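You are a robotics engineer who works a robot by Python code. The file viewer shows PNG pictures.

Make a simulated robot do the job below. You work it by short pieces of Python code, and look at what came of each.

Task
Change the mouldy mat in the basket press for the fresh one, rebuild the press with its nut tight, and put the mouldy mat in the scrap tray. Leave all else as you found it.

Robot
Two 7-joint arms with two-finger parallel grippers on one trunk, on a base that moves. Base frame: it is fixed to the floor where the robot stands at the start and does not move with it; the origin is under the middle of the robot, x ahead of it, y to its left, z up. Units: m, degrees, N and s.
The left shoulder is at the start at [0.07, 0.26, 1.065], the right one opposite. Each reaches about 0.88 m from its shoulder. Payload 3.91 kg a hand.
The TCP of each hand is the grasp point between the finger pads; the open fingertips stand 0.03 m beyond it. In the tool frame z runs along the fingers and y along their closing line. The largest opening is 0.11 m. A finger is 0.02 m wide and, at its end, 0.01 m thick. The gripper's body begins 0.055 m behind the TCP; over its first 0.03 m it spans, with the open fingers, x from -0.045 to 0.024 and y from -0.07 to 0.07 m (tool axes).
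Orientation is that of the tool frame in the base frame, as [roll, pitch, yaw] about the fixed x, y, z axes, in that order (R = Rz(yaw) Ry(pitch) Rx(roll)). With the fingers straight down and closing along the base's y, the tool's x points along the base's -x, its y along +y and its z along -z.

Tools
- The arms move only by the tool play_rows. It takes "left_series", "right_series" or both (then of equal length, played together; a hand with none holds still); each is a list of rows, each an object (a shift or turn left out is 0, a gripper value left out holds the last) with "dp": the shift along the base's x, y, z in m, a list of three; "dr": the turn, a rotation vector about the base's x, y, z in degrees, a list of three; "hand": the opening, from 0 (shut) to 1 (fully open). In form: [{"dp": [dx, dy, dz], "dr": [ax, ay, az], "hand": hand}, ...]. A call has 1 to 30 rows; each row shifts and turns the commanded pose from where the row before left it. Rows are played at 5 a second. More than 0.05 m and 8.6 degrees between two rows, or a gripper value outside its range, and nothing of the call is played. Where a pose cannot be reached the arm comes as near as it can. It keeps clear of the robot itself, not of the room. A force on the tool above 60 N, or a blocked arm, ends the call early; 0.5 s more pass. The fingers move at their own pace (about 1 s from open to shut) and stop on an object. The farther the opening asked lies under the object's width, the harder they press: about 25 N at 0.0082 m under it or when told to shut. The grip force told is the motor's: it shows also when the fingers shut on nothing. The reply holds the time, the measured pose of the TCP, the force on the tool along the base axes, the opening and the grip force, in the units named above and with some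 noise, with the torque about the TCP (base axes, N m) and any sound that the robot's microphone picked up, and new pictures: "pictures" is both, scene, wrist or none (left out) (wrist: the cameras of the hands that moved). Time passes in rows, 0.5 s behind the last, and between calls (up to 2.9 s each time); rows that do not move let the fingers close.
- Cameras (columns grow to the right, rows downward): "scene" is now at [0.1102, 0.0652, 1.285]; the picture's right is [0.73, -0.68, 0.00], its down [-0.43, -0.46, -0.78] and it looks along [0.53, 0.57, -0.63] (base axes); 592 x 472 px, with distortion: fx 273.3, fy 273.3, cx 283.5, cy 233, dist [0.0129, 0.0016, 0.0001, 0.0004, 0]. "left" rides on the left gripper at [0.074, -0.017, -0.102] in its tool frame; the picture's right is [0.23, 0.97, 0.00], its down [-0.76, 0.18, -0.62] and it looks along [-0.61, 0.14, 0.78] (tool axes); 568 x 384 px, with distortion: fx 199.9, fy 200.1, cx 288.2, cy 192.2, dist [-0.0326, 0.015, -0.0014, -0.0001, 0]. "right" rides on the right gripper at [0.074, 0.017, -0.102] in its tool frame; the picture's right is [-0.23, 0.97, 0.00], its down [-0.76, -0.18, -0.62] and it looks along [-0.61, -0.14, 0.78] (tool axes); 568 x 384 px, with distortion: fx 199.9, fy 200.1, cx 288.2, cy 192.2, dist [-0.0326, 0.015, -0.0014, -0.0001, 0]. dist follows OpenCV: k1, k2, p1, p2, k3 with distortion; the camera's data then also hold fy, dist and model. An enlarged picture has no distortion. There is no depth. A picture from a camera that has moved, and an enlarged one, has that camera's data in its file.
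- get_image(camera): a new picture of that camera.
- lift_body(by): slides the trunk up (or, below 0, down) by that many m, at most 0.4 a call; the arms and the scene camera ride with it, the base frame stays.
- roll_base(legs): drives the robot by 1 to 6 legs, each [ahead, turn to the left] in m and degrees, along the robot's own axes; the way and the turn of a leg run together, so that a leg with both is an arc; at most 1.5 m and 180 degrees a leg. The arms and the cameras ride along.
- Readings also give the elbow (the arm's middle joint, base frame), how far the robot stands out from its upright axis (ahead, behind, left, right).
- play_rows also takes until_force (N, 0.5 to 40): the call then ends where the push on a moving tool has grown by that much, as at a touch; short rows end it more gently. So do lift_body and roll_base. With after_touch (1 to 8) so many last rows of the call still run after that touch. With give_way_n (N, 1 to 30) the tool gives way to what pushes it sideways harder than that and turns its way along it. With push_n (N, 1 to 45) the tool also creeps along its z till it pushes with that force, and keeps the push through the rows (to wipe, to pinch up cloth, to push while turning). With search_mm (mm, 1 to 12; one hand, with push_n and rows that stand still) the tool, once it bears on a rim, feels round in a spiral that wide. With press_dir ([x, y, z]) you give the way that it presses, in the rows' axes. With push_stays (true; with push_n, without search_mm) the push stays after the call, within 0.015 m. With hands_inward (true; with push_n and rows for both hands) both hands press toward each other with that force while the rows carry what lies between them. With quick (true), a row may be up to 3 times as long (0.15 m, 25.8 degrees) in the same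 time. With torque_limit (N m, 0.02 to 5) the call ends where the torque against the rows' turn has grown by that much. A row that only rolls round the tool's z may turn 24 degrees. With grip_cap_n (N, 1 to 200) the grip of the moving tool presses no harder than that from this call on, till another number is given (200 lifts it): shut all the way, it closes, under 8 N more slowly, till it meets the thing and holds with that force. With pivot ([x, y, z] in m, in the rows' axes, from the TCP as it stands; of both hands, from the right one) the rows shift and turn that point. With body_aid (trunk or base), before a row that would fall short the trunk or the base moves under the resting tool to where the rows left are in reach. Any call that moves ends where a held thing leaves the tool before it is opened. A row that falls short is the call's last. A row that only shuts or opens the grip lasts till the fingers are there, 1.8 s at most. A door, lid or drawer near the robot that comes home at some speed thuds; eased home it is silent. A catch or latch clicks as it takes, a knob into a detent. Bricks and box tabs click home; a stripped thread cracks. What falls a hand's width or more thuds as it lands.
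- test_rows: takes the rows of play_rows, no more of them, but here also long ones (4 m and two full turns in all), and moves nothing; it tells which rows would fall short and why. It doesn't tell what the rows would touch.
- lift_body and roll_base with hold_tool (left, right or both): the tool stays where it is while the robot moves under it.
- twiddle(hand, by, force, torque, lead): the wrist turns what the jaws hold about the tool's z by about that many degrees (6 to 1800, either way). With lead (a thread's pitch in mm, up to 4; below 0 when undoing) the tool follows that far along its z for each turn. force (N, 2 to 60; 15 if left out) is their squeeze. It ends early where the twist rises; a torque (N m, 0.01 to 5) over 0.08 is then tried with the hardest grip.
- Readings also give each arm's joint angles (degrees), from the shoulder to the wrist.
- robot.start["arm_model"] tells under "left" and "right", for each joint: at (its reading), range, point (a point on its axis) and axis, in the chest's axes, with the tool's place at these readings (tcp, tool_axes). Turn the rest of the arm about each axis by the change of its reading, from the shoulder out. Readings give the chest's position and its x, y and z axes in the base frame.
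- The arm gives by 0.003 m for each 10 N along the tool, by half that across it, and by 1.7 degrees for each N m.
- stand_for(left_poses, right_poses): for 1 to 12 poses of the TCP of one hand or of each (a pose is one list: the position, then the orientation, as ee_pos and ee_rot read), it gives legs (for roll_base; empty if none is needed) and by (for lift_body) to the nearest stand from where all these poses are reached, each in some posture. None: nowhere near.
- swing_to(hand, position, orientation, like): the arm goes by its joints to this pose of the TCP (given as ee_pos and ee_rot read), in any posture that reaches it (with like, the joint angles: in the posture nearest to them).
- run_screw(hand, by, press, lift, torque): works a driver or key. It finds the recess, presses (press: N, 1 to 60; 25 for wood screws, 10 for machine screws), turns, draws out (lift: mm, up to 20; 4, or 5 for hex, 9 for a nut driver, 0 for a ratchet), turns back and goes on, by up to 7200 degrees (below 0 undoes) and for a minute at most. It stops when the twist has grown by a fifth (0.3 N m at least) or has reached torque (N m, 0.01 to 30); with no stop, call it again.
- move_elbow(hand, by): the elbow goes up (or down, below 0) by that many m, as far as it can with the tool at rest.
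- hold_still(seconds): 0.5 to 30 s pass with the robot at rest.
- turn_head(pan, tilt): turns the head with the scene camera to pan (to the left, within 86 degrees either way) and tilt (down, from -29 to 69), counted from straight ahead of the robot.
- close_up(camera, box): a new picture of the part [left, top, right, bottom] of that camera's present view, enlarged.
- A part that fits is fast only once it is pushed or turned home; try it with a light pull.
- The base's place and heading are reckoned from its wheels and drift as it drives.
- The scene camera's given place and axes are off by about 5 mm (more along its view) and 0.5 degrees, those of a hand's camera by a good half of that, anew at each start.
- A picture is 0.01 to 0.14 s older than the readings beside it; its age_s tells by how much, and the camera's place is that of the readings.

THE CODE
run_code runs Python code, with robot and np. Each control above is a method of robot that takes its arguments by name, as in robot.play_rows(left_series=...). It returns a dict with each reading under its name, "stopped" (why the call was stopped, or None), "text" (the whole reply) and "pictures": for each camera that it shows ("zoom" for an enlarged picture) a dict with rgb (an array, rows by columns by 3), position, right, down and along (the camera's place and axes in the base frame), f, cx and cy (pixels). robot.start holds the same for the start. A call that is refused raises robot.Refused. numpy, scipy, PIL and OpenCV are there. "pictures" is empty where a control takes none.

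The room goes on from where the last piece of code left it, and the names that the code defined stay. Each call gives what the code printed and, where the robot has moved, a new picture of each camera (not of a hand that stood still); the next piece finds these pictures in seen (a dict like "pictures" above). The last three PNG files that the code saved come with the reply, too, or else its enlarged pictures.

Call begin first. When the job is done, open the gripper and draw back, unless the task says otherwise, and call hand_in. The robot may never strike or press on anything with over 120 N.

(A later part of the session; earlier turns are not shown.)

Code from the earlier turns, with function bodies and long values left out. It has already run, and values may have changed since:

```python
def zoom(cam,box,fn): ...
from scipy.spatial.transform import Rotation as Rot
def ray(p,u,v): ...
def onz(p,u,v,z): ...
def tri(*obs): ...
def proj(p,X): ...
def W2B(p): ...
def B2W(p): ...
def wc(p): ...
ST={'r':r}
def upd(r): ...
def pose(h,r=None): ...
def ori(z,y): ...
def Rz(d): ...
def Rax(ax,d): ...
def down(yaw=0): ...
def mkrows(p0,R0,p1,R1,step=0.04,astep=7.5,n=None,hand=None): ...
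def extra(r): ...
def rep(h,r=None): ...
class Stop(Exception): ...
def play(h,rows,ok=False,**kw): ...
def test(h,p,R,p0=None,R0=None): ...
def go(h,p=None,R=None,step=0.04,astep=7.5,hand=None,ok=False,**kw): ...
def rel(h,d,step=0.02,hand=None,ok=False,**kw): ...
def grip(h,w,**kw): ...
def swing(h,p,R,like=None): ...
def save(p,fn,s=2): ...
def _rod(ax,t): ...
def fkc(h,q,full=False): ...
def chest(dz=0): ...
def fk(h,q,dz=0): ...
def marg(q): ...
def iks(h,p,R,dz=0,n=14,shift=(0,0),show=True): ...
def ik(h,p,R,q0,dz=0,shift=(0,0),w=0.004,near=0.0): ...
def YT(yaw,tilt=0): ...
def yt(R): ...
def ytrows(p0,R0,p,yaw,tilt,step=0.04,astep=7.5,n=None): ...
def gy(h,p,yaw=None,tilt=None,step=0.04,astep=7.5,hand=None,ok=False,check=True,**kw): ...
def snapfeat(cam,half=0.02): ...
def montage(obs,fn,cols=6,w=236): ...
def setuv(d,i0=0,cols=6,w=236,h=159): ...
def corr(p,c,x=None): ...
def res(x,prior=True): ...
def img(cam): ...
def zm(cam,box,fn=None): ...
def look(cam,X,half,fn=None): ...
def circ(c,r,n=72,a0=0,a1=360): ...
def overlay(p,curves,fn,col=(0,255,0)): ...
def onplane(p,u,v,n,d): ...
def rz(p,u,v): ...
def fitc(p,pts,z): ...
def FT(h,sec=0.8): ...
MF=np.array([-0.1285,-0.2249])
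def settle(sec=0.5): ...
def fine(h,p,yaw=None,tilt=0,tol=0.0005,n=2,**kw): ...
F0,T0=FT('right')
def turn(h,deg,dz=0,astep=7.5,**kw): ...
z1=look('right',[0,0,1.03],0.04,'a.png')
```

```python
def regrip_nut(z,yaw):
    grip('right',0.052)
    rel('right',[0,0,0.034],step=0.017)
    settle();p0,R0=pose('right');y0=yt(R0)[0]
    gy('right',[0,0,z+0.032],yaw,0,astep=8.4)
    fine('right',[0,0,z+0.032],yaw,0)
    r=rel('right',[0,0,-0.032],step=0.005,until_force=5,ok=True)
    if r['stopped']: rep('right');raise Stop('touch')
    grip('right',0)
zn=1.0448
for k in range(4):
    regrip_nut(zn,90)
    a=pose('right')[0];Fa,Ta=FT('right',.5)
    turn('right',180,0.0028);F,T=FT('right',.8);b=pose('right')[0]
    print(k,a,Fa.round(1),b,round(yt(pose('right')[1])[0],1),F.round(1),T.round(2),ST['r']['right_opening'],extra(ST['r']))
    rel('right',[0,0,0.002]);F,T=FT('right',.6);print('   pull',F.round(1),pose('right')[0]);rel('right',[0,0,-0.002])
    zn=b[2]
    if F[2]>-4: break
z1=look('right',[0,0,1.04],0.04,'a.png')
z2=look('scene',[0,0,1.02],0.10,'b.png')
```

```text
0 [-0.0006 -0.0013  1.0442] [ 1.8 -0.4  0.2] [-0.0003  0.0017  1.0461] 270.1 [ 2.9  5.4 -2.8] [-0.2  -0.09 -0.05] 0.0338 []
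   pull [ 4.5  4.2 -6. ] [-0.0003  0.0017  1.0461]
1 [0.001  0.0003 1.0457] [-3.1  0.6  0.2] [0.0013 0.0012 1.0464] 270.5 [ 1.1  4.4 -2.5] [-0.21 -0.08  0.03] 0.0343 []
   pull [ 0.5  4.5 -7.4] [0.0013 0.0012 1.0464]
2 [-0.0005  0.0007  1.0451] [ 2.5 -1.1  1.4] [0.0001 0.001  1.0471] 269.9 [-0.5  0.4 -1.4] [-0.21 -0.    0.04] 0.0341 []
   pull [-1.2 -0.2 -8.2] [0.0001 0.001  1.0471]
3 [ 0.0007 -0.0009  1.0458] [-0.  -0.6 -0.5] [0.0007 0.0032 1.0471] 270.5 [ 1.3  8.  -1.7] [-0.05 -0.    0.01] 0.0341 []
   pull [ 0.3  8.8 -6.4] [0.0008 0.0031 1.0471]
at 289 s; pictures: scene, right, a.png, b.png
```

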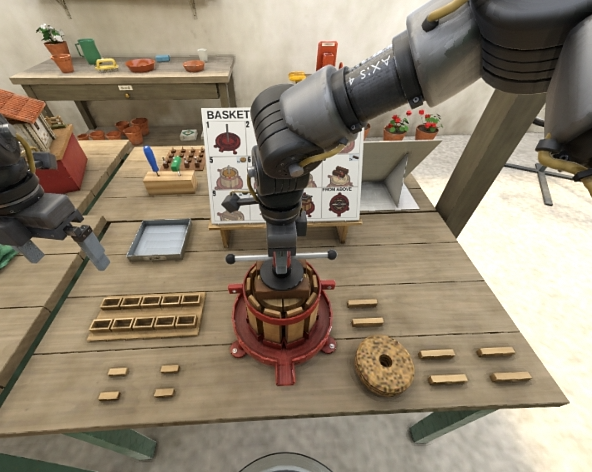

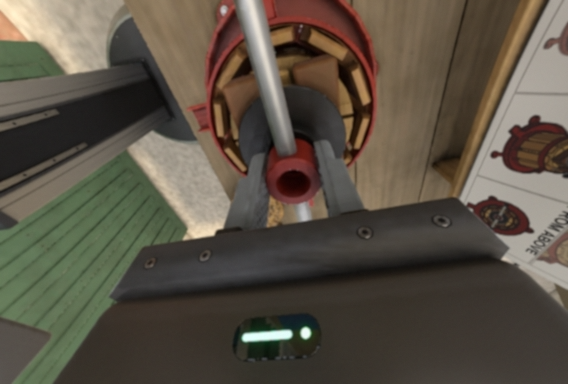

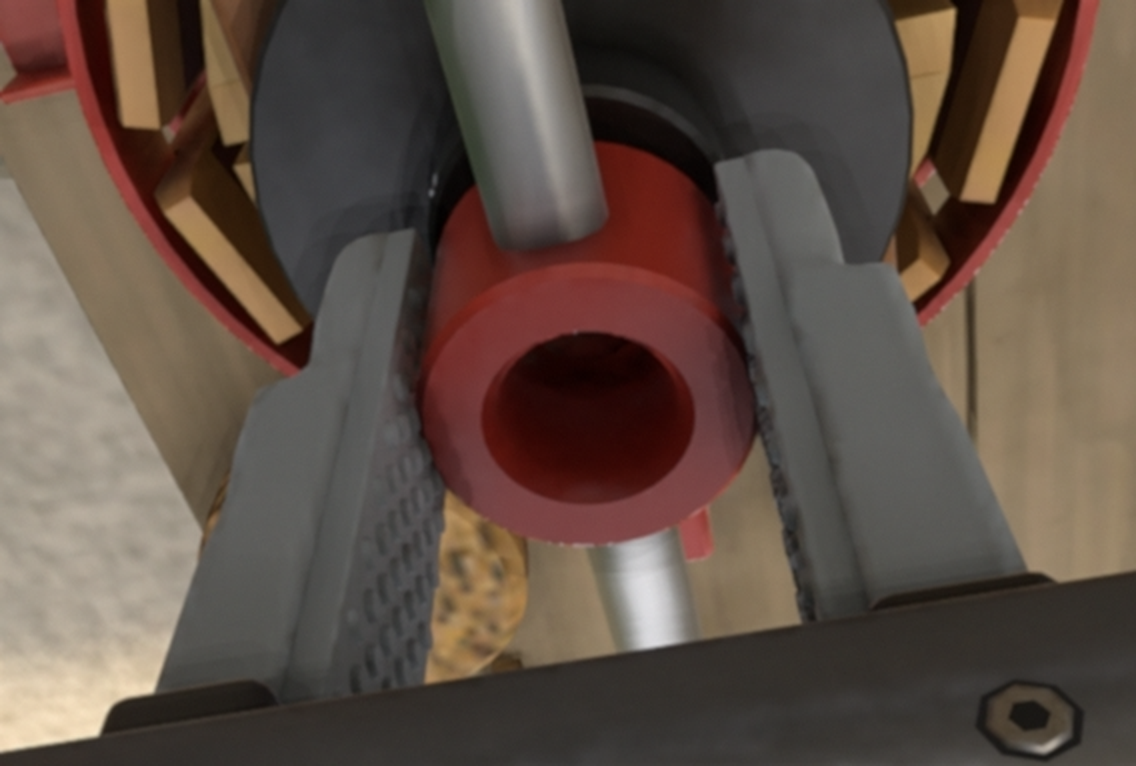

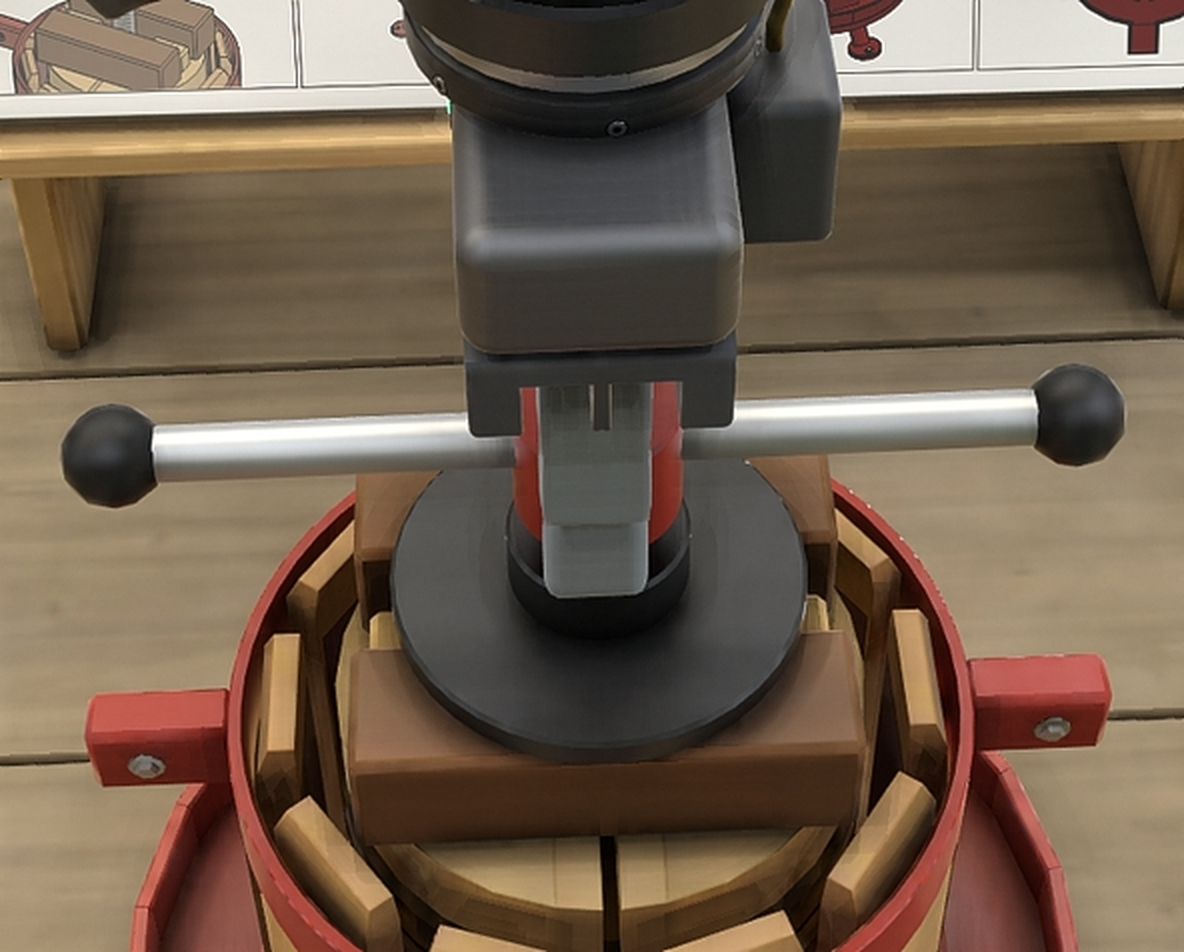

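```python
print(onplane(z2,108,455,[1,0,0],0),onplane(z2,1079,414,[1,0,0],0),onz(z1,588,416,1.0455))
NH=5
zn=1.0415+0.0015*NH
def stroke_out():
    global zn,NH
    regrip_nut(zn,90)
    a=pose('right')[0];Fa,Ta=FT('right',.5)
    turn('right',180,0.002);NH+=1;F,T=FT('right',.8);b=pose('right')[0]
    print(NH,a,Fa.round(1),b,round(yt(pose('right')[1])[0],1),F.round(1),T.round(2),ST['r']['right_opening'],extra(ST['r']))
    rel('right',[0,0,0.003]);F,T=FT('right',.6);c=pose('right')[0];print('   pull',F.round(1),c)
    zn+=0.0015
    if F[2]>-4.5 or c[2]-b[2]>0.0018: return True
    rel('right',[0,0,-0.003]);return False
for k in range(4):
    if stroke_out(): print('free?');break
z2=look('scene',[0,0,1.02],0.10,'b.png')
```

```text
[0.     0.1006 1.0351] [ 0.     -0.1001  1.037 ] [ 0.0016 -0.0004  1.0455]
6 [-0.0007  0.0009  1.0479] [-1.6  0.   1.1] [0.0004 0.0007 1.0502] 270.2 [-1.3 -0.9 -2.9] [-0.25 -0.15  0.03] 0.034 []
   pull [ -3.4   0.5 -10.7] [0.0004 0.0007 1.0502]
7 [ 0.0011 -0.0003  1.0518] [3.1 0.9 0.2] [0.0009 0.0015 1.052 ] 269.7 [2.6 5.8 2.2] [ 0.05  0.   -0.06] 0.0342 []
   pull [ 2.7  5.9 -5.6] [0.0009 0.0015 1.052 ]
8 [0.     0.0001 1.0523] [5.3 0.3 0.6] [0.0009 0.0022 1.0545] 269.9 [ 5.5  4.3 -3.5] [-0.01 -0.02 -0.01] 0.0342 []
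   pull [ 3.4  4.9 -8. ] [0.0009 0.0022 1.0545]
9 [0.0005 0.0007 1.0534] [4.2 2.8 0.5] [-0.0003  0.0009  1.054 ] 269.8 [ 1.7  1.4 -2.9] [-0.02 -0.11 -0.02] 0.034 []
   pull [-0.1  0.3 -3.7] [-0.0016  0.0003  1.0581]
free?
at 371 s; pictures: scene, right, b.png
```

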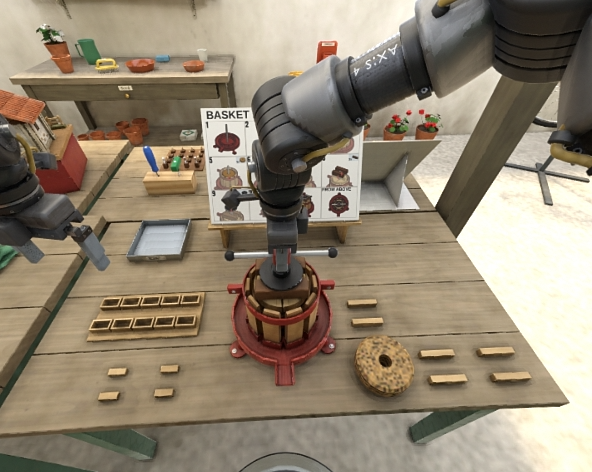

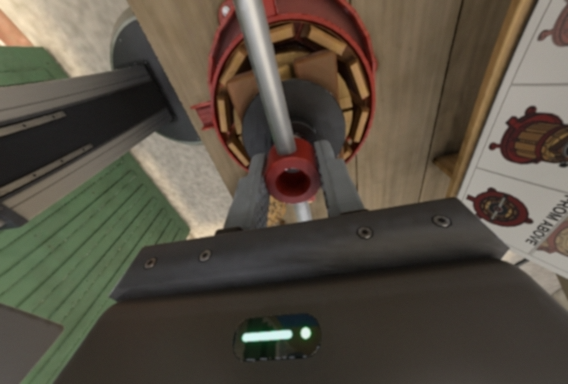

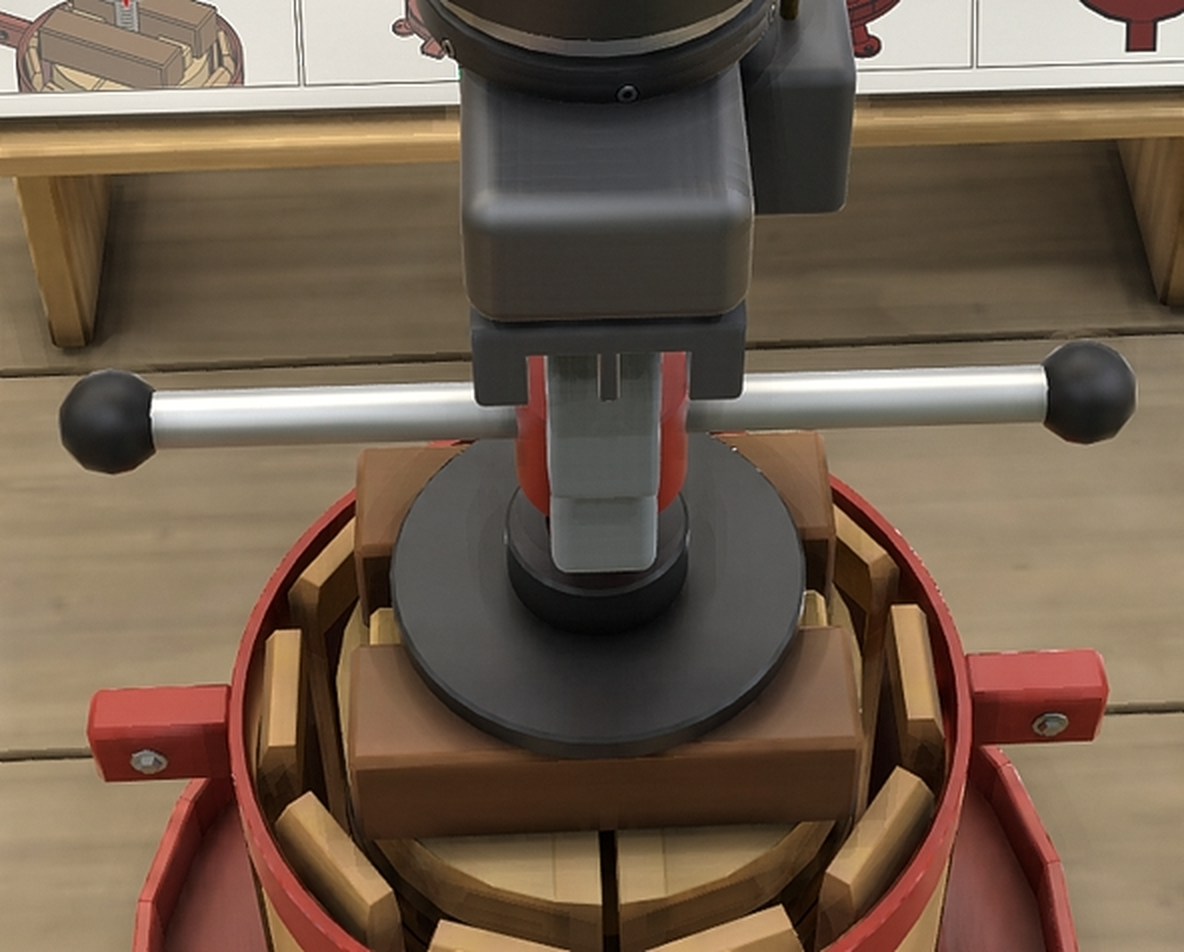

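```python
print(onplane(z2,107,420,[1,0,0],0),onplane(z2,1091,391,[1,0,0],0))
r=rel('right',[0,0,0.03],step=0.003,until_force=5,ok=True);rep('right');print(FT('right'))
z2=look('scene',[0,0,1.03],0.10,'b.png')
z1=look('right',[0,0,1.05],0.05,'a.png')
```

```text
[0.     0.0994 1.0453] [ 0.     -0.1028  1.0431]
right p [-0.0012  0.0008  1.0896] z [ 0.002  0.007 -1.   ] y [ 1.    -0.005  0.002] F [-0.3  0.1 -2.1] T [-0.02 -0.   -0.01] open 0.034 grip 24.5 q [129.0, -6.4, -125.6, 97.0, -45.0, 33.8, -77.5] right joints allow a turn about the tool's z of: [260.0, -100.0]
(array([ 0. ,  0. , -2.6]), array([ 0.0031, -0.0221,  0.    ]))
at 374 s; pictures: scene, right, b.png, a.png
```

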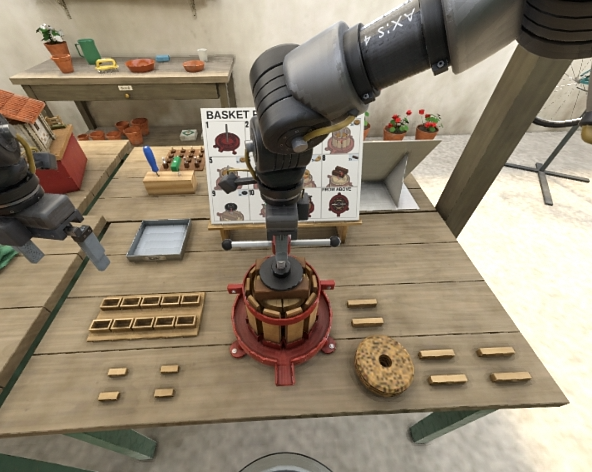

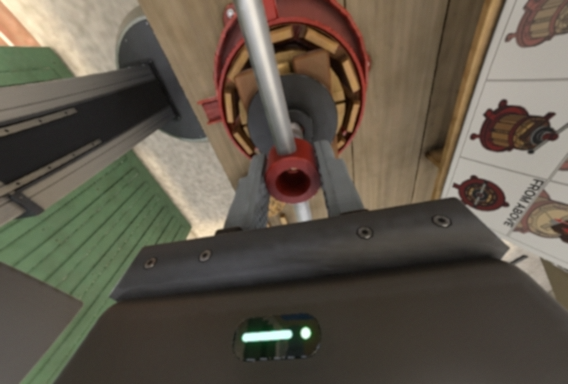

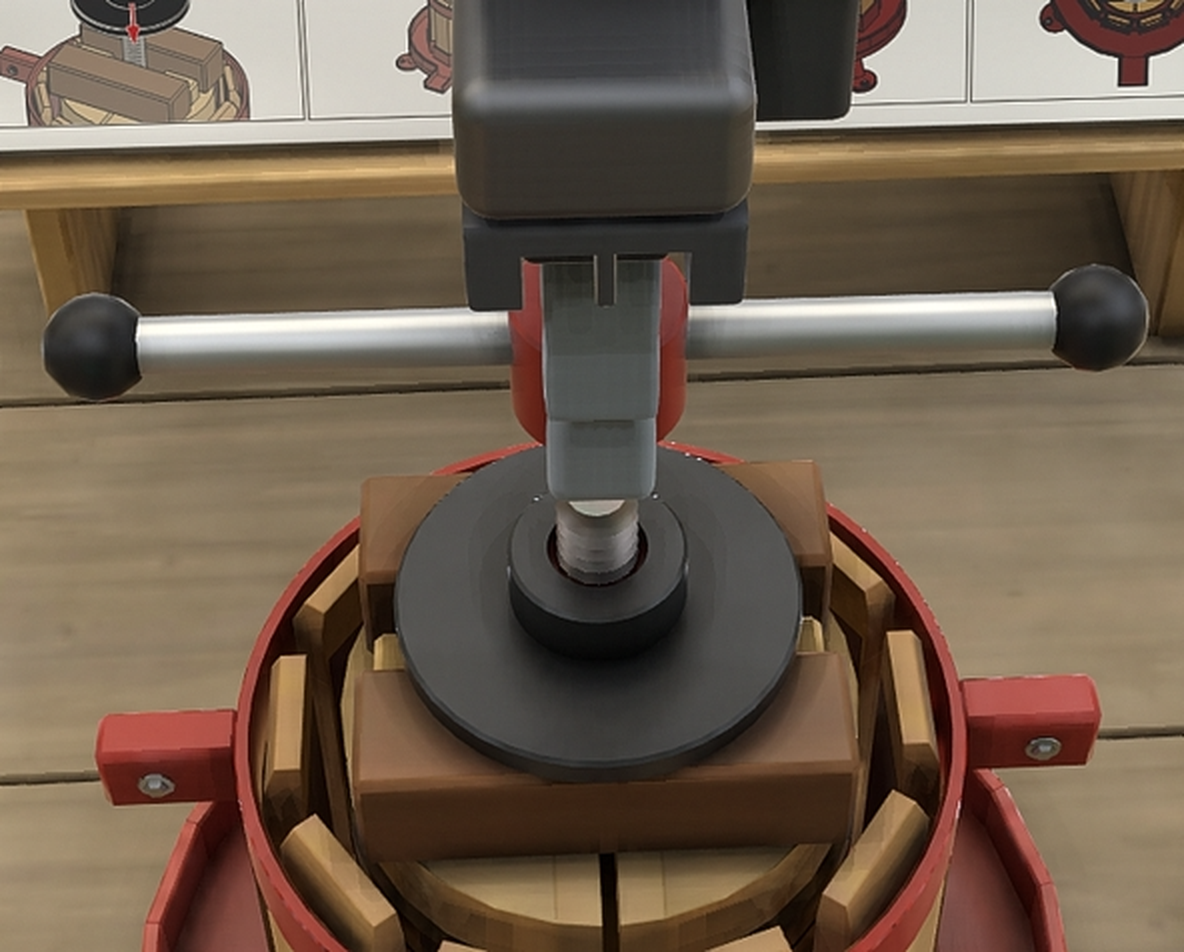

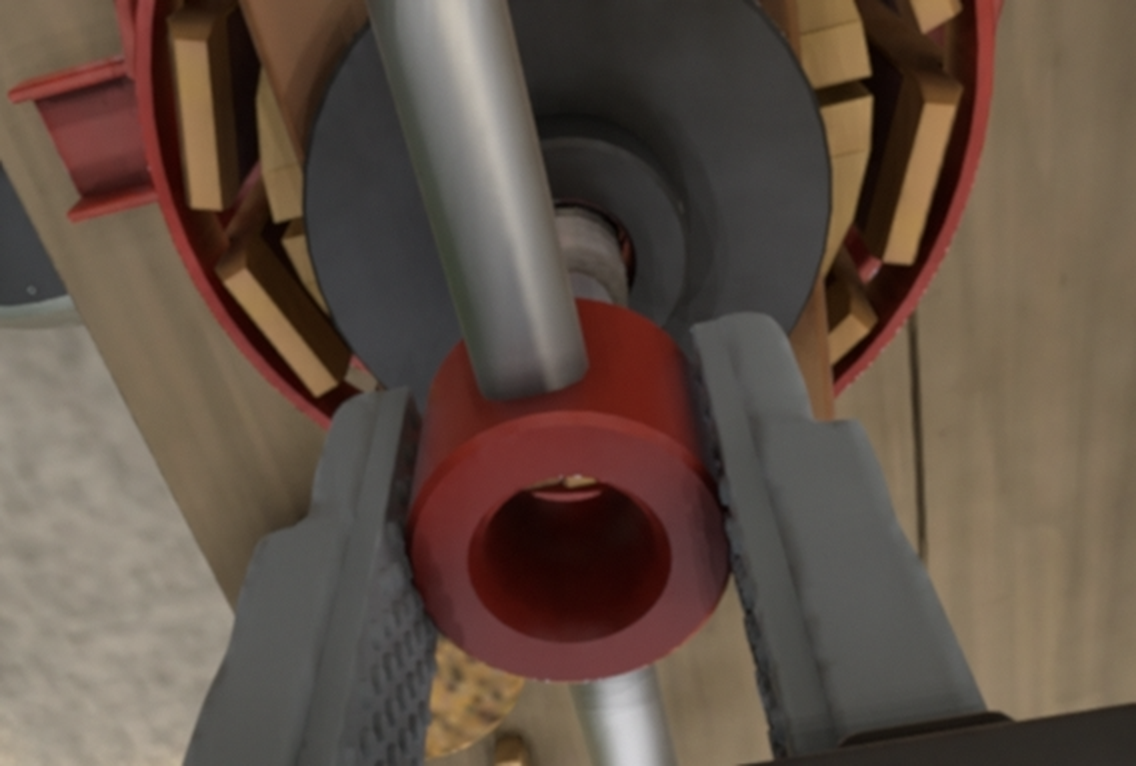

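```python
def pair(c,phi,tilt=45,gap=0.0,rr=0.062):
    # c: point on the mat's axis at contact height. returns poses for left,right
    out={}
    for h,y0,s in(('left',90,1),('right',270,-1)):
        R=YT(y0+phi,-tilt);d=Rz(phi)@np.array([0,s,0.])
        contact=np.array(c,float)+d*(rr+gap)
        out[h]=(contact-R@np.array([0.009,0,0.029]),R)
    return out
QS={'left':[62,43,-88,103,-32,8,-126],'right':[66,40,-92,99,-32,14,-129]}
def chk(c,phi,tilt=45,dz=0,shift=(0,0)):
    P=pair(c,phi,tilt);s=''
    for h in P:
        q,e=ik(h,*P[h],QS[h],dz,shift);pts=fk(h,q,dz)[2]
        s+=' %s %s m%.0f e%.3f el%s|'%(h[0],q.round(0).astype(int).tolist(),marg(q),e,pts[3].round(2))
    print(c,phi,tilt,s)
for dz in(0,-0.06):
  print(dz)
  for c,phis in([0,0,0.84],[0]),([0,0,1.08],[0]),([-0.1285,-0.225,0.805],[25,35]),([-0.1285,-0.225,1.08],[35]),([-0.1285,-0.375,0.805],[0,20,35]),([-0.13,0.388,0.80],[0,-20]),([-0.13,0.268,0.80],[-20,-35]),([-0.13,0.268,1.08],[-20]):
    for ph in phis: chk(c,ph,45,dz)
```

```text
0
[0, 0, 0.84] 0 45  l [64, 39, -90, 102, -39, 2, -125] m42 e0.000 el[-0.12  0.47  1.1 ]| r [67, 36, -93, 97, -39, 6, -128] m44 e0.000 el[-0.14 -0.46  1.11]|
[0, 0, 1.08] 0 45  l [95, 43, -87, 118, -49, 13, -95] m26 e0.000 el[-0.1   0.49  1.27]| r [95, 40, -89, 113, -48, 18, -100] m31 e0.000 el[-0.13 -0.48  1.27]|
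[-0.1285, -0.225, 0.805] 25 45  l [41, 7, -92, 110, -23, -60, -112] m30 e0.000 el[-0.15  0.28  0.95]| r [79, 52, -121, 92, -41, 37, -166] m6 e0.000 el[-0.19 -0.54  1.18]|
[-0.1285, -0.225, 0.805] 35 45  l [43, 3, -102, 110, -7, -71, -110] m26 e0.000 el[-0.15  0.25  0.96]| r [85, 43, -131, 86, -39, 43, -171] m1 e0.000 el[-0.15 -0.5   1.19]|
[-0.1285, -0.225, 1.08] 35 45  l [126, -21, -98, 131, -62, -33, 13] m2 e0.000 el[-0.13  0.1   1.44]| r [119, 53, -123, 106, -61, 57, -158] m14 e0.000 el[-0.21 -0.55  1.34]|
[-0.1285, -0.375, 0.805] 0 45  l [52, -13, -90, 74, -36, -25, -119] m10 e0.000 el[-0.12  0.14  1.02]| r [73, 73, -116, 86, -38, 42, -166] m6 e0.000 el[-0.32 -0.61  1.19]|
[-0.1285, -0.375, 0.805] 20 45  l [41, -14, -88, 82, -26, -51, -117] m9 e0.000 el[-0.17  0.14  0.97]| r [89, 55, -146, 76, -28, 56, -171] m1 e0.004 el[-0.21 -0.56  1.21]|
[-0.1285, -0.375, 0.805] 35 45  l [36, -18, -94, 82, -7, -65, -120] m5 e0.000 el[-0.21  0.11  0.96]| r [88, 47, -146, 74, -28, 57, -171] m1 e0.056 el[-0.17 -0.53  1.21]|
[-0.13, 0.388, 0.8] 0 45  l [62, 80, -107, 90, -36, 40, -166] m6 e0.000 el[-0.31  0.63  1.19]| r [51, -16, -91, 71, -37, -22, -123] m7 e0.000 el[-0.15 -0.13  1.02]|
[-0.13, 0.388, 0.8] -20 45  l [89, 63, -146, 81, -27, 52, -171] m1 e0.006 el[-0.2   0.59  1.21]| r [39, -16, -89, 80, -26, -49, -121] m7 e0.000 el[-0.2  -0.13  0.97]|
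[-0.13, 0.268, 0.8] -20 45  l [73, 64, -114, 96, -41, 33, -166] m6 e0.000 el[-0.21  0.59  1.17]| r [42, 2, -91, 102, -30, -51, -114] m25 e0.000 el[-0.17 -0.24  0.96]|
[-0.13, 0.268, 0.8] -35 45  l [87, 51, -137, 89, -35, 43, -171] m1 e0.000 el[-0.14  0.54  1.2 ]| r [40, -2, -99, 104, -10, -68, -114] m21 e0.000 el[-0.19 -0.22  0.95]|
[-0.13, 0.268, 1.08] -20 45  l [118, 76, -112, 117, -68, 49, -146] m16 e0.000 el[-0.28  0.62  1.29]| r [109, -11, -93, 124, -53, -29, -30] m12 e0.000 el[-0.08 -0.16  1.36]|
-0.06
[0, 0, 0.84] 0 45  l [69, 41, -87, 108, -44, 2, -118] m36 e0.000 el[-0.11  0.48  1.07]| r [72, 37, -90, 104, -44, 7, -121] m40 e0.000 el[-0.13 -0.47  1.08]|
[0, 0, 1.08] 0 45  l [103, 43, -88, 117, -49, 20, -90] m27 e0.000 el[-0.11  0.49  1.25]| r [104, 39, -89, 112, -49, 24, -95] m32 e0.000 el[-0.13 -0.48  1.25]|
[-0.1285, -0.225, 0.805] 25 45  l [51, 2, -89, 117, -52, -63, -78] m25 e0.000 el[-0.11  0.24  0.94]| r [85, 56, -115, 99, -49, 36, -163] m9 e0.000 el[-0.21 -0.56  1.14]|
[-0.1285, -0.225, 0.805] 35 45  l [27, 0, -73, 117, -43, -81, -107] m23 e0.000 el[-0.22  0.23  0.85]| r [91, 48, -126, 93, -47, 43, -170] m2 e0.000 el[-0.16 -0.52  1.16]|
[-0.1285, -0.225, 1.08] 35 45  l [134, -15, -93, 131, -57, -23, 10] m8 e0.000 el[-0.15  0.13  1.43]| r [128, 51, -125, 105, -63, 64, -157] m15 e0.000 el[-0.23 -0.54  1.32]|
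[-0.1285, -0.375, 0.805] 0 45  l [59, -13, -88, 81, -43, -27, -109] m10 e0.000 el[-0.1   0.14  0.99]| r [78, 78, -109, 92, -50, 41, -166] m6 e0.000 el[-0.34 -0.62  1.15]|
[-0.1285, -0.375, 0.805] 20 45  l [45, -16, -82, 88, -41, -56, -104] m7 e0.000 el[-0.15  0.13  0.93]| r [100, 60, -146, 84, -37, 54, -171] m1 e0.013 el[-0.23 -0.58  1.19]|
[-0.1285, -0.375, 0.805] 35 45  l [37, -19, -86, 89, -20, -73, -115] m4 e0.000 el[-0.2   0.11  0.9 ]| r [100, 51, -146, 84, -37, 53, -171] m1 e0.059 el[-0.19 -0.54  1.2 ]|
[-0.13, 0.388, 0.8] 0 45  l [60, 86, -93, 97, -47, 38, -165] m7 e0.000 el[-0.34  0.64  1.15]| r [58, -16, -89, 79, -44, -25, -112] m7 e0.000 el[-0.12 -0.13  0.99]|
[-0.13, 0.388, 0.8] -20 45  l [102, 68, -146, 89, -39, 49, -171] m1 e0.017 el[-0.23  0.61  1.19]| r [43, -18, -83, 87, -41, -54, -109] m5 e0.000 el[-0.18 -0.12  0.93]|
[-0.13, 0.268, 0.8] -20 45  l [77, 69, -108, 103, -50, 33, -163] m9 e0.000 el[-0.23  0.61  1.14]| r [49, -1, -87, 109, -48, -54, -94] m22 e0.000 el[-0.14 -0.23  0.93]|
[-0.13, 0.268, 0.8] -35 45  l [93, 56, -130, 96, -46, 42, -171] m1 e0.000 el[-0.16  0.56  1.17]| r [33, -5, -80, 111, -41, -76, -104] m18 e0.000 el[-0.22 -0.2   0.87]|
[-0.13, 0.268, 1.08] -20 45  l [131, 74, -116, 116, -72, 56, -143] m12 e0.000 el[-0.28  0.62  1.26]| r [119, -9, -90, 123, -50, -19, -26] m14 e0.000 el[-0.1  -0.18  1.36]|
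at 374 s; pictures: none, as the robot has not moved
```

```python
p=img('scene');ZT=0.761
for n,uv in dict(fr=(567,403),br=(437,211),bl=(108,218),fl=(5,425),legL=(226,249),legR=(341,245),trayFL=(128,261),trayFR=(184,259),P2a=(437,354),P2b=(448,379),P3a=(496,351),P3b=(511,376),P1a=(362,302),P1b=(367,321),q1=(169,368),q2=(163,392),q3=(118,371),q4=(109,396)).items():
    print(n,onz(p,*uv,ZT+(0.016 if n[0]=='P' else 0.01 if n[0]=='q' else 0)))
z3=look('scene',[0.35,0.42,0.77],0.15,'c.png')
```

```text
fr [-0.2083 -0.6076  0.761 ]
br [ 0.4278 -0.611   0.761 ]
bl [0.449  0.6355 0.761 ]
fl [-0.1947  0.5835  0.761 ]
legL [0.2715 0.1773 0.761 ]
legR [ 0.271  -0.2117  0.761 ]
trayFL [0.2352 0.4874 0.761 ]
trayFR [0.2347 0.3091 0.761 ]
P2a [-0.1033 -0.3674  0.777 ]
P2b [-0.158  -0.3675  0.777 ]
P3a [-0.1016 -0.5107  0.777 ]
P3b [-0.1568 -0.5109  0.777 ]
P1a [ 0.0428 -0.2235  0.777 ]
P1b [-0.0132 -0.2227  0.777 ]
q1 [-0.1046  0.2695  0.771 ]
q2 [-0.1545  0.2699  0.771 ]
q3 [-0.1051  0.3861  0.771 ]
q4 [-0.1561  0.3858  0.771 ]
at 374 s; pictures: c.png
```

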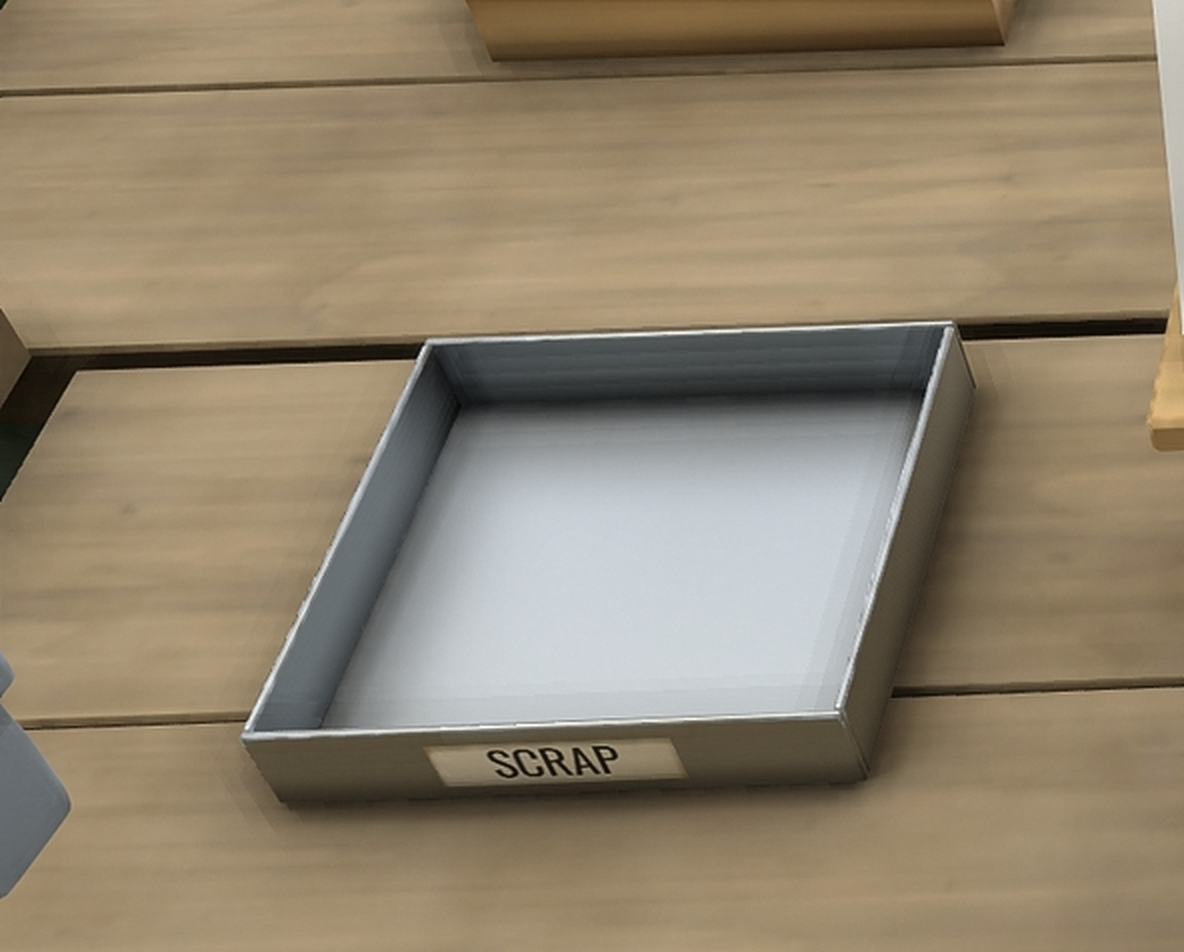

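```python
def touch(h,d,f=3,step=0.003,**kw):
    r=rel(h,d,step=step,until_force=f,ok=True,**kw);return r
PARK={}
gy('right',[0.0,-0.05,1.11],270,0)
gy('right',[0.125,-0.25,1.06],270,0)
fine('right',[0.125,-0.25,0.815],270,0)
r=touch('right',[0,0,-0.03],f=3,step=0.002);rep('right');print(FT('right'))
```

```text
right p [ 0.1242 -0.2491  0.79  ] z [ 0.005 -0.002 -1.   ] y [1.    0.007 0.005] F [-0.8 -0.5 -1.7] T [ 0.04  0.03 -0.01] open 0.034 grip 24.7 q [84.2, 14.1, -126.8, 58.6, -53.5, 13.4, -132.0] right joints allow a turn about the tool's z of: [340.0, -50.0] stopped in row 14 (right hand): the force on the tool changed by as much as was asked; the commanded pose now lies on the row's line, as far along as the tool got
(array([-1.0749,  0.2542, -3.3   ]), array([0.0222, 0.0664, 0.05  ]))
at 387 s; pictures: scene, right
```

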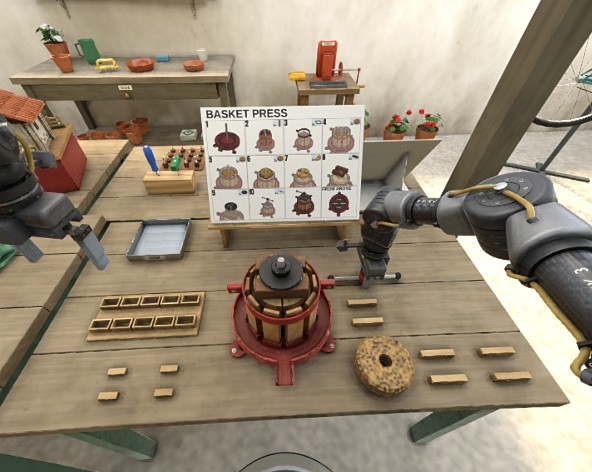

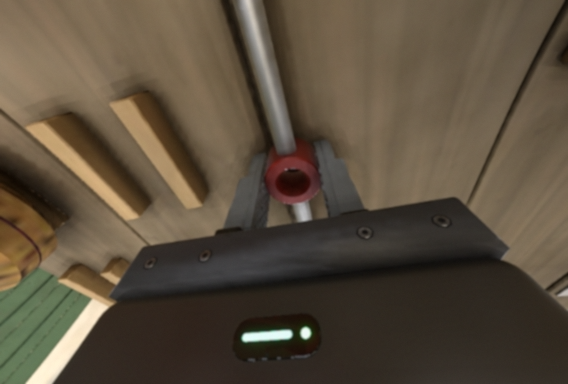

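```python
def seat(h,target=0.0,n=4,d=0.0008):
    for i in range(n):
        F,T=FT(h,.5)
        if F[2]>target-0.8: break
        rel(h,[0,0,-d])
    return F
print(seat('right'));PARK['nut']=pose('right');print(PARK['nut'][0])
grip('right',0.055);rel('right',[0,0,0.06],step=0.015)
gy('right',[0.1,-0.24,1.10],270,0)
gy('right',[0,0,1.10],270,0,hand=0.06)
z1=look('right',[0,0,1.0],0.07,'a.png')
z2=look('scene',[0.12,-0.25,0.78],0.10,'b.png')
```

```text
[-0.4417  0.8859 -0.6   ]
[ 0.1241 -0.2492  0.7899]
at 395 s; pictures: scene, right, a.png, b.png
```

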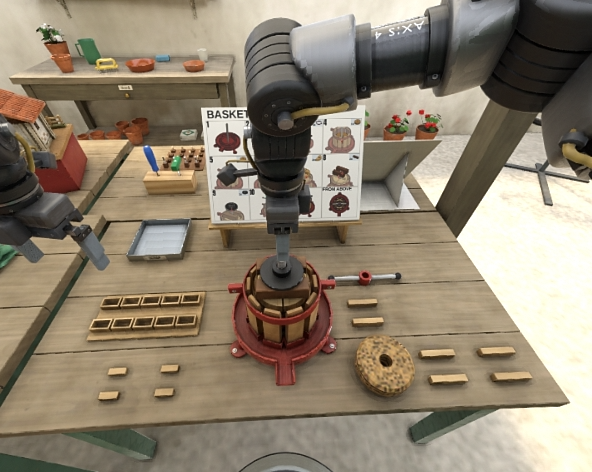

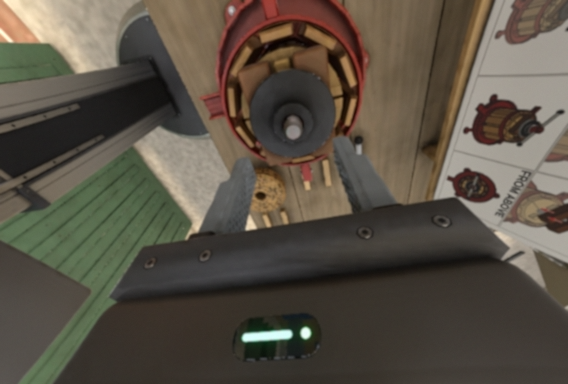

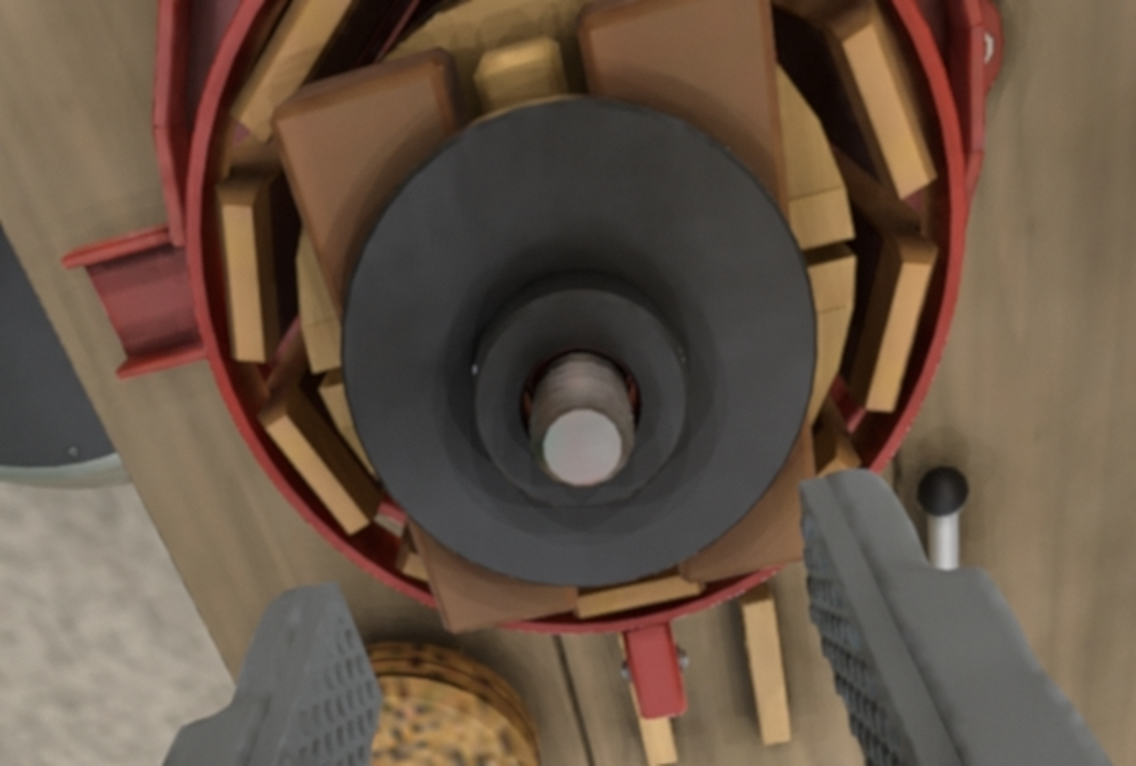

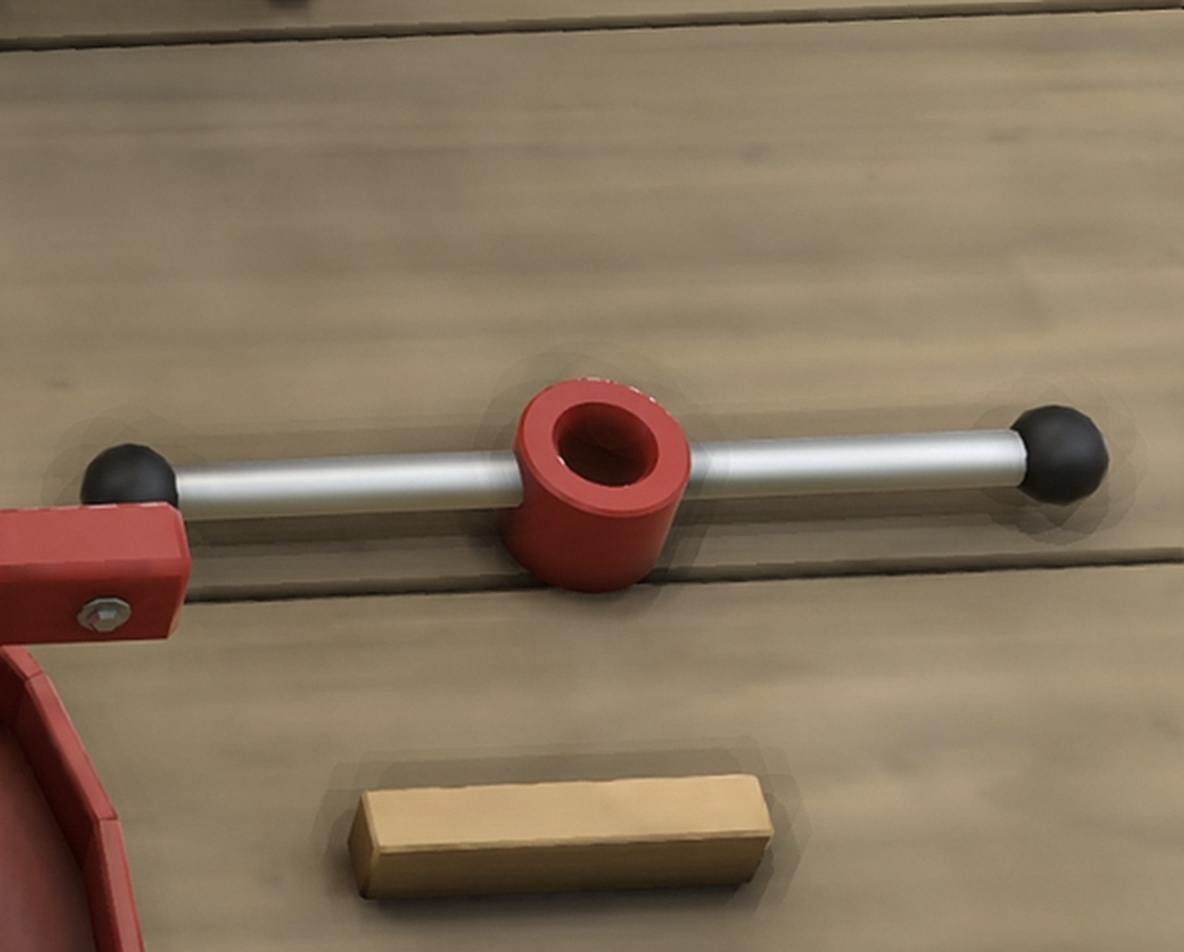

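```python
print('spindle',onz(z1,582,447,1.0275),onz(z1,543,447,1.0275),'washer',onz(z1,581,396,1.008),onz(z1,522,398,1.008))
def pick(h,p,yaw,w,above=0.03,f=4):
    p=np.array(p,float)
    fine(h,p+[0,0,above],yaw,0,hand=w)
    r=touch(h,[0,0,-above],f=f,step=0.005)
    if r['stopped']: rep(h);raise Stop('touched on the way down')
    grip(h,0);F,T=FT(h,.5);print('picked',pose(h)[0],'open',ST['r'][h+'_opening'],F.round(1),T.round(2))
    return pose(h)
def liftoff(h,d,f=6,step=0.005):
    r=touch(h,[0,0,d],f=f,step=step)
    if r['stopped']: rep(h);raise Stop('caught on the way up')
    F,T=FT(h,.8);print('lifted',F.round(1),T.round(2),ST['r'][h+'_opening'])
def place(h,p,yaw,w,above=0.015,up=0.05,f=2.5):
    p=np.array(p,float)
    fine(h,p+[0,0,above],yaw,0)
    r=touch(h,[0,0,-above-0.006],f=f,step=0.002)
    if not r['stopped']: rep(h);raise Stop('no touch')
    F=seat(h);P=pose(h);print('set',P[0],F.round(1))
    if abs(P[0][2]-p[2])>0.004: raise Stop('height unexpected')
    grip(h,w);rel(h,[0,0,up],step=0.012)
    return P
HOME={}
HOME['washer']=pick('right',[0,0,1.023],270,0.058)
liftoff('right',0.06)
gy('right',[0.015,-0.223,1.08],270,0)
PARK['washer']=place('right',[0.015,-0.223,0.776+0.039],270,0.058)
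gy('right',[0.0,-0.22,1.08],270,0)
gy('right',[0.0,-0.06,1.08],270,0)
z1=look('right',[0,0,0.97],0.085,'a.png')
z2=look('scene',[0,0,0.96],0.085,'b.png')
```

```text
spindle [ 0.0016 -0.0001  1.0275] [-0.0047  0.0014  1.0275] washer [0.0022 0.0014 1.008 ] [-0.0082  0.0035  1.008 ]
picked [-0.0005  0.0005  1.0233] open 0.0378 [-0.7 -0.5 -0.1] [-0.01 -0.01  0.  ]
lifted [-0.3 -0.1 -4.4] [ 0.03  0.02 -0.01] 0.0378
set [ 0.0139 -0.2242  0.8186] [ 0.2 -0.9  0.6]
at 421 s; pictures: scene, right, a.png, b.png
```

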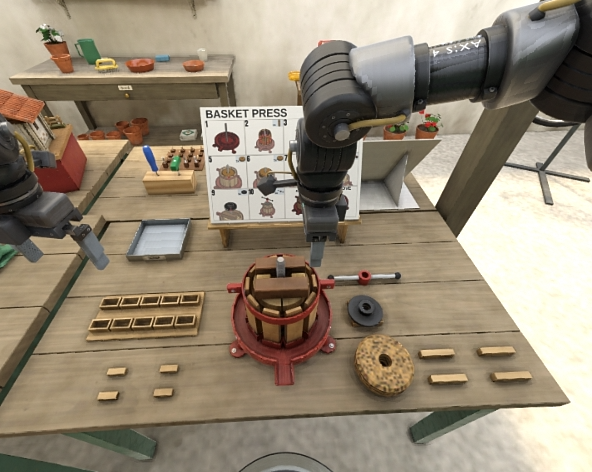

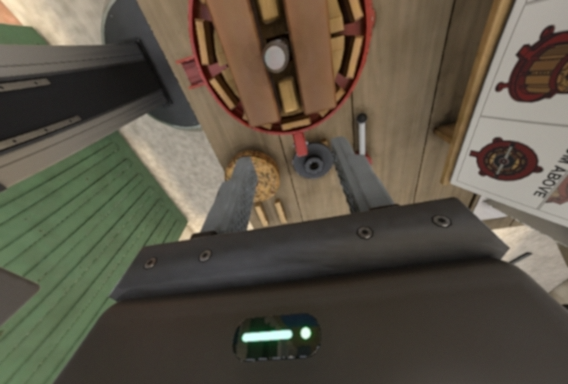

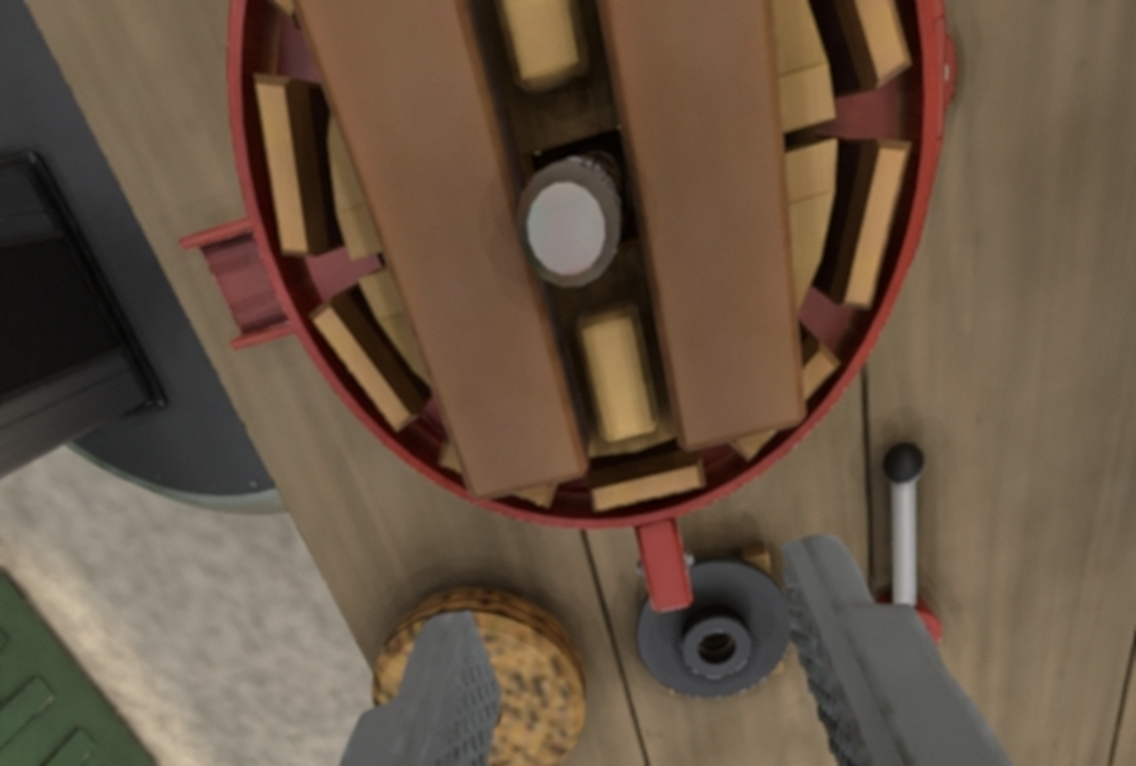

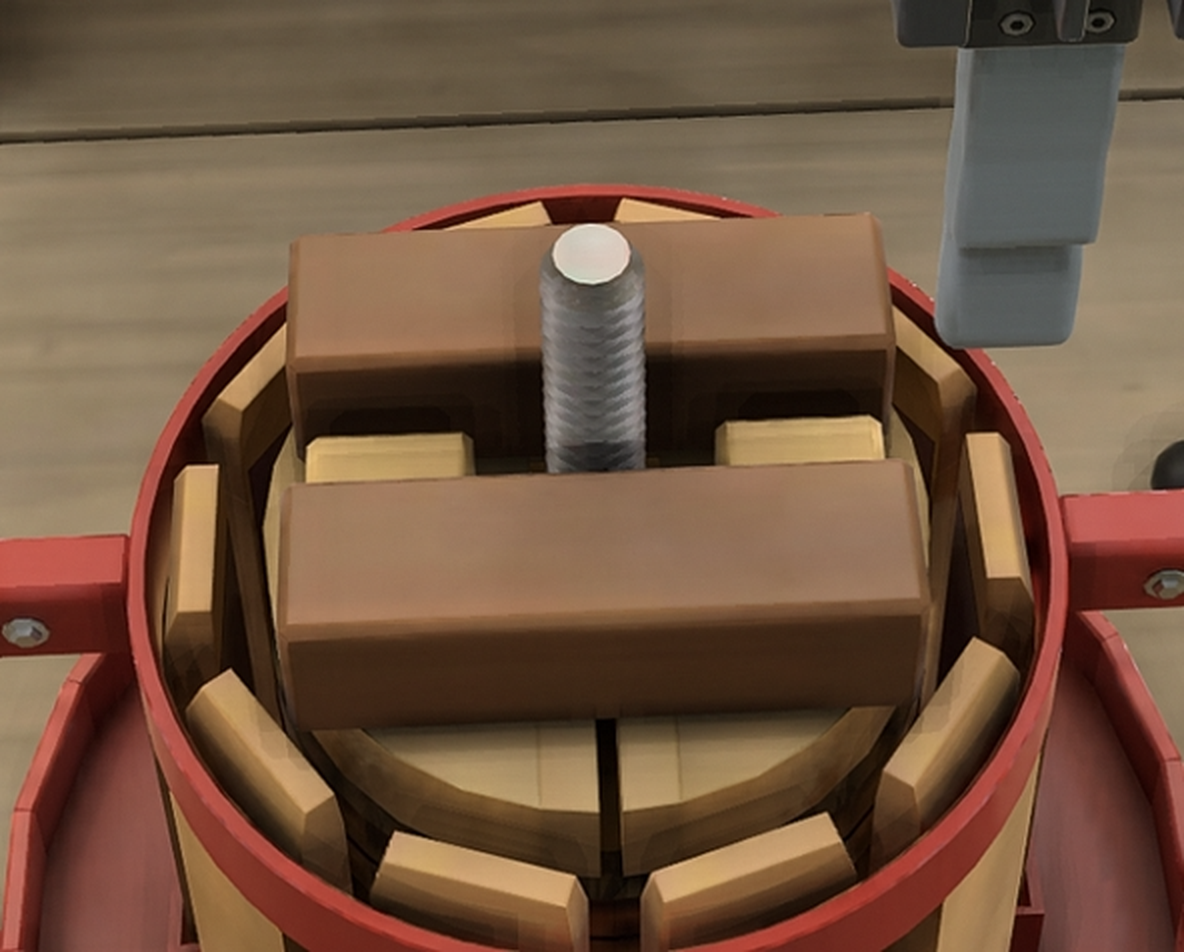

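```python
print('spindle',tri((z1,566,228),(z2,592,254)))
print('knob',tri((z1,630,316),(z2,725,422)),tri((z1,652,432),(z2,874,417)))
print('front block',tri((z1,475,496),(z2,925,602)),tri((z1,586,471),(z2,908,462)))
print('back block',tri((z1,686,448),(z2,891,337)),tri((z1,804,420),(z2,875,212)))
print([onz(z2,*uv,0.984) for uv in[(283,628),(288,486),(290,362),(295,239)]])
print([onz(z2,*uv,0.968) for uv in[(312,438),(467,433)]],[onz(z1,*uv,0.968) for uv in[(585,322),(608,440)]])
print('plate',tri((z1,362,278),(z2,621,812)),tri((z1,352,259),(z2,597,812)))
```

```text
spindle (array([ 0.0017, -0.0004,  1.023 ]), [0.0, 0.0])
knob (array([ 0.0078, -0.0242,  0.9665]), [0.0002, 0.0002]) (array([ 0.0073, -0.0516,  0.9671]), [0.0007, 0.0007])
front block (array([-0.041 , -0.0539,  0.9801]), [0.0002, 0.0002]) (array([-0.011 , -0.0546,  0.9783]), [0.0001, 0.0001])
back block (array([ 0.0154, -0.0543,  0.9797]), [0.0002, 0.0002]) (array([ 0.0452, -0.0545,  0.9791]), [0.0003, 0.0003])
[array([-0.0434,  0.0529,  0.984 ]), array([-0.015 ,  0.0529,  0.984 ]), array([0.0116, 0.0533, 0.984 ]), array([0.0397, 0.0532, 0.984 ])]
[array([0.0066, 0.0505, 0.968 ]), array([0.0064, 0.0226, 0.968 ])] [array([-0.0032, -0.0229,  0.968 ]), array([-0.0044, -0.0514,  0.968 ])]
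plate (array([-0.0589, -0.0024,  0.9473]), [0.0003, 0.0003]) (array([-0.0593,  0.0019,  0.9483]), [0.0001, 0.0001])
at 421 s; pictures: none, as the robot has not moved
```

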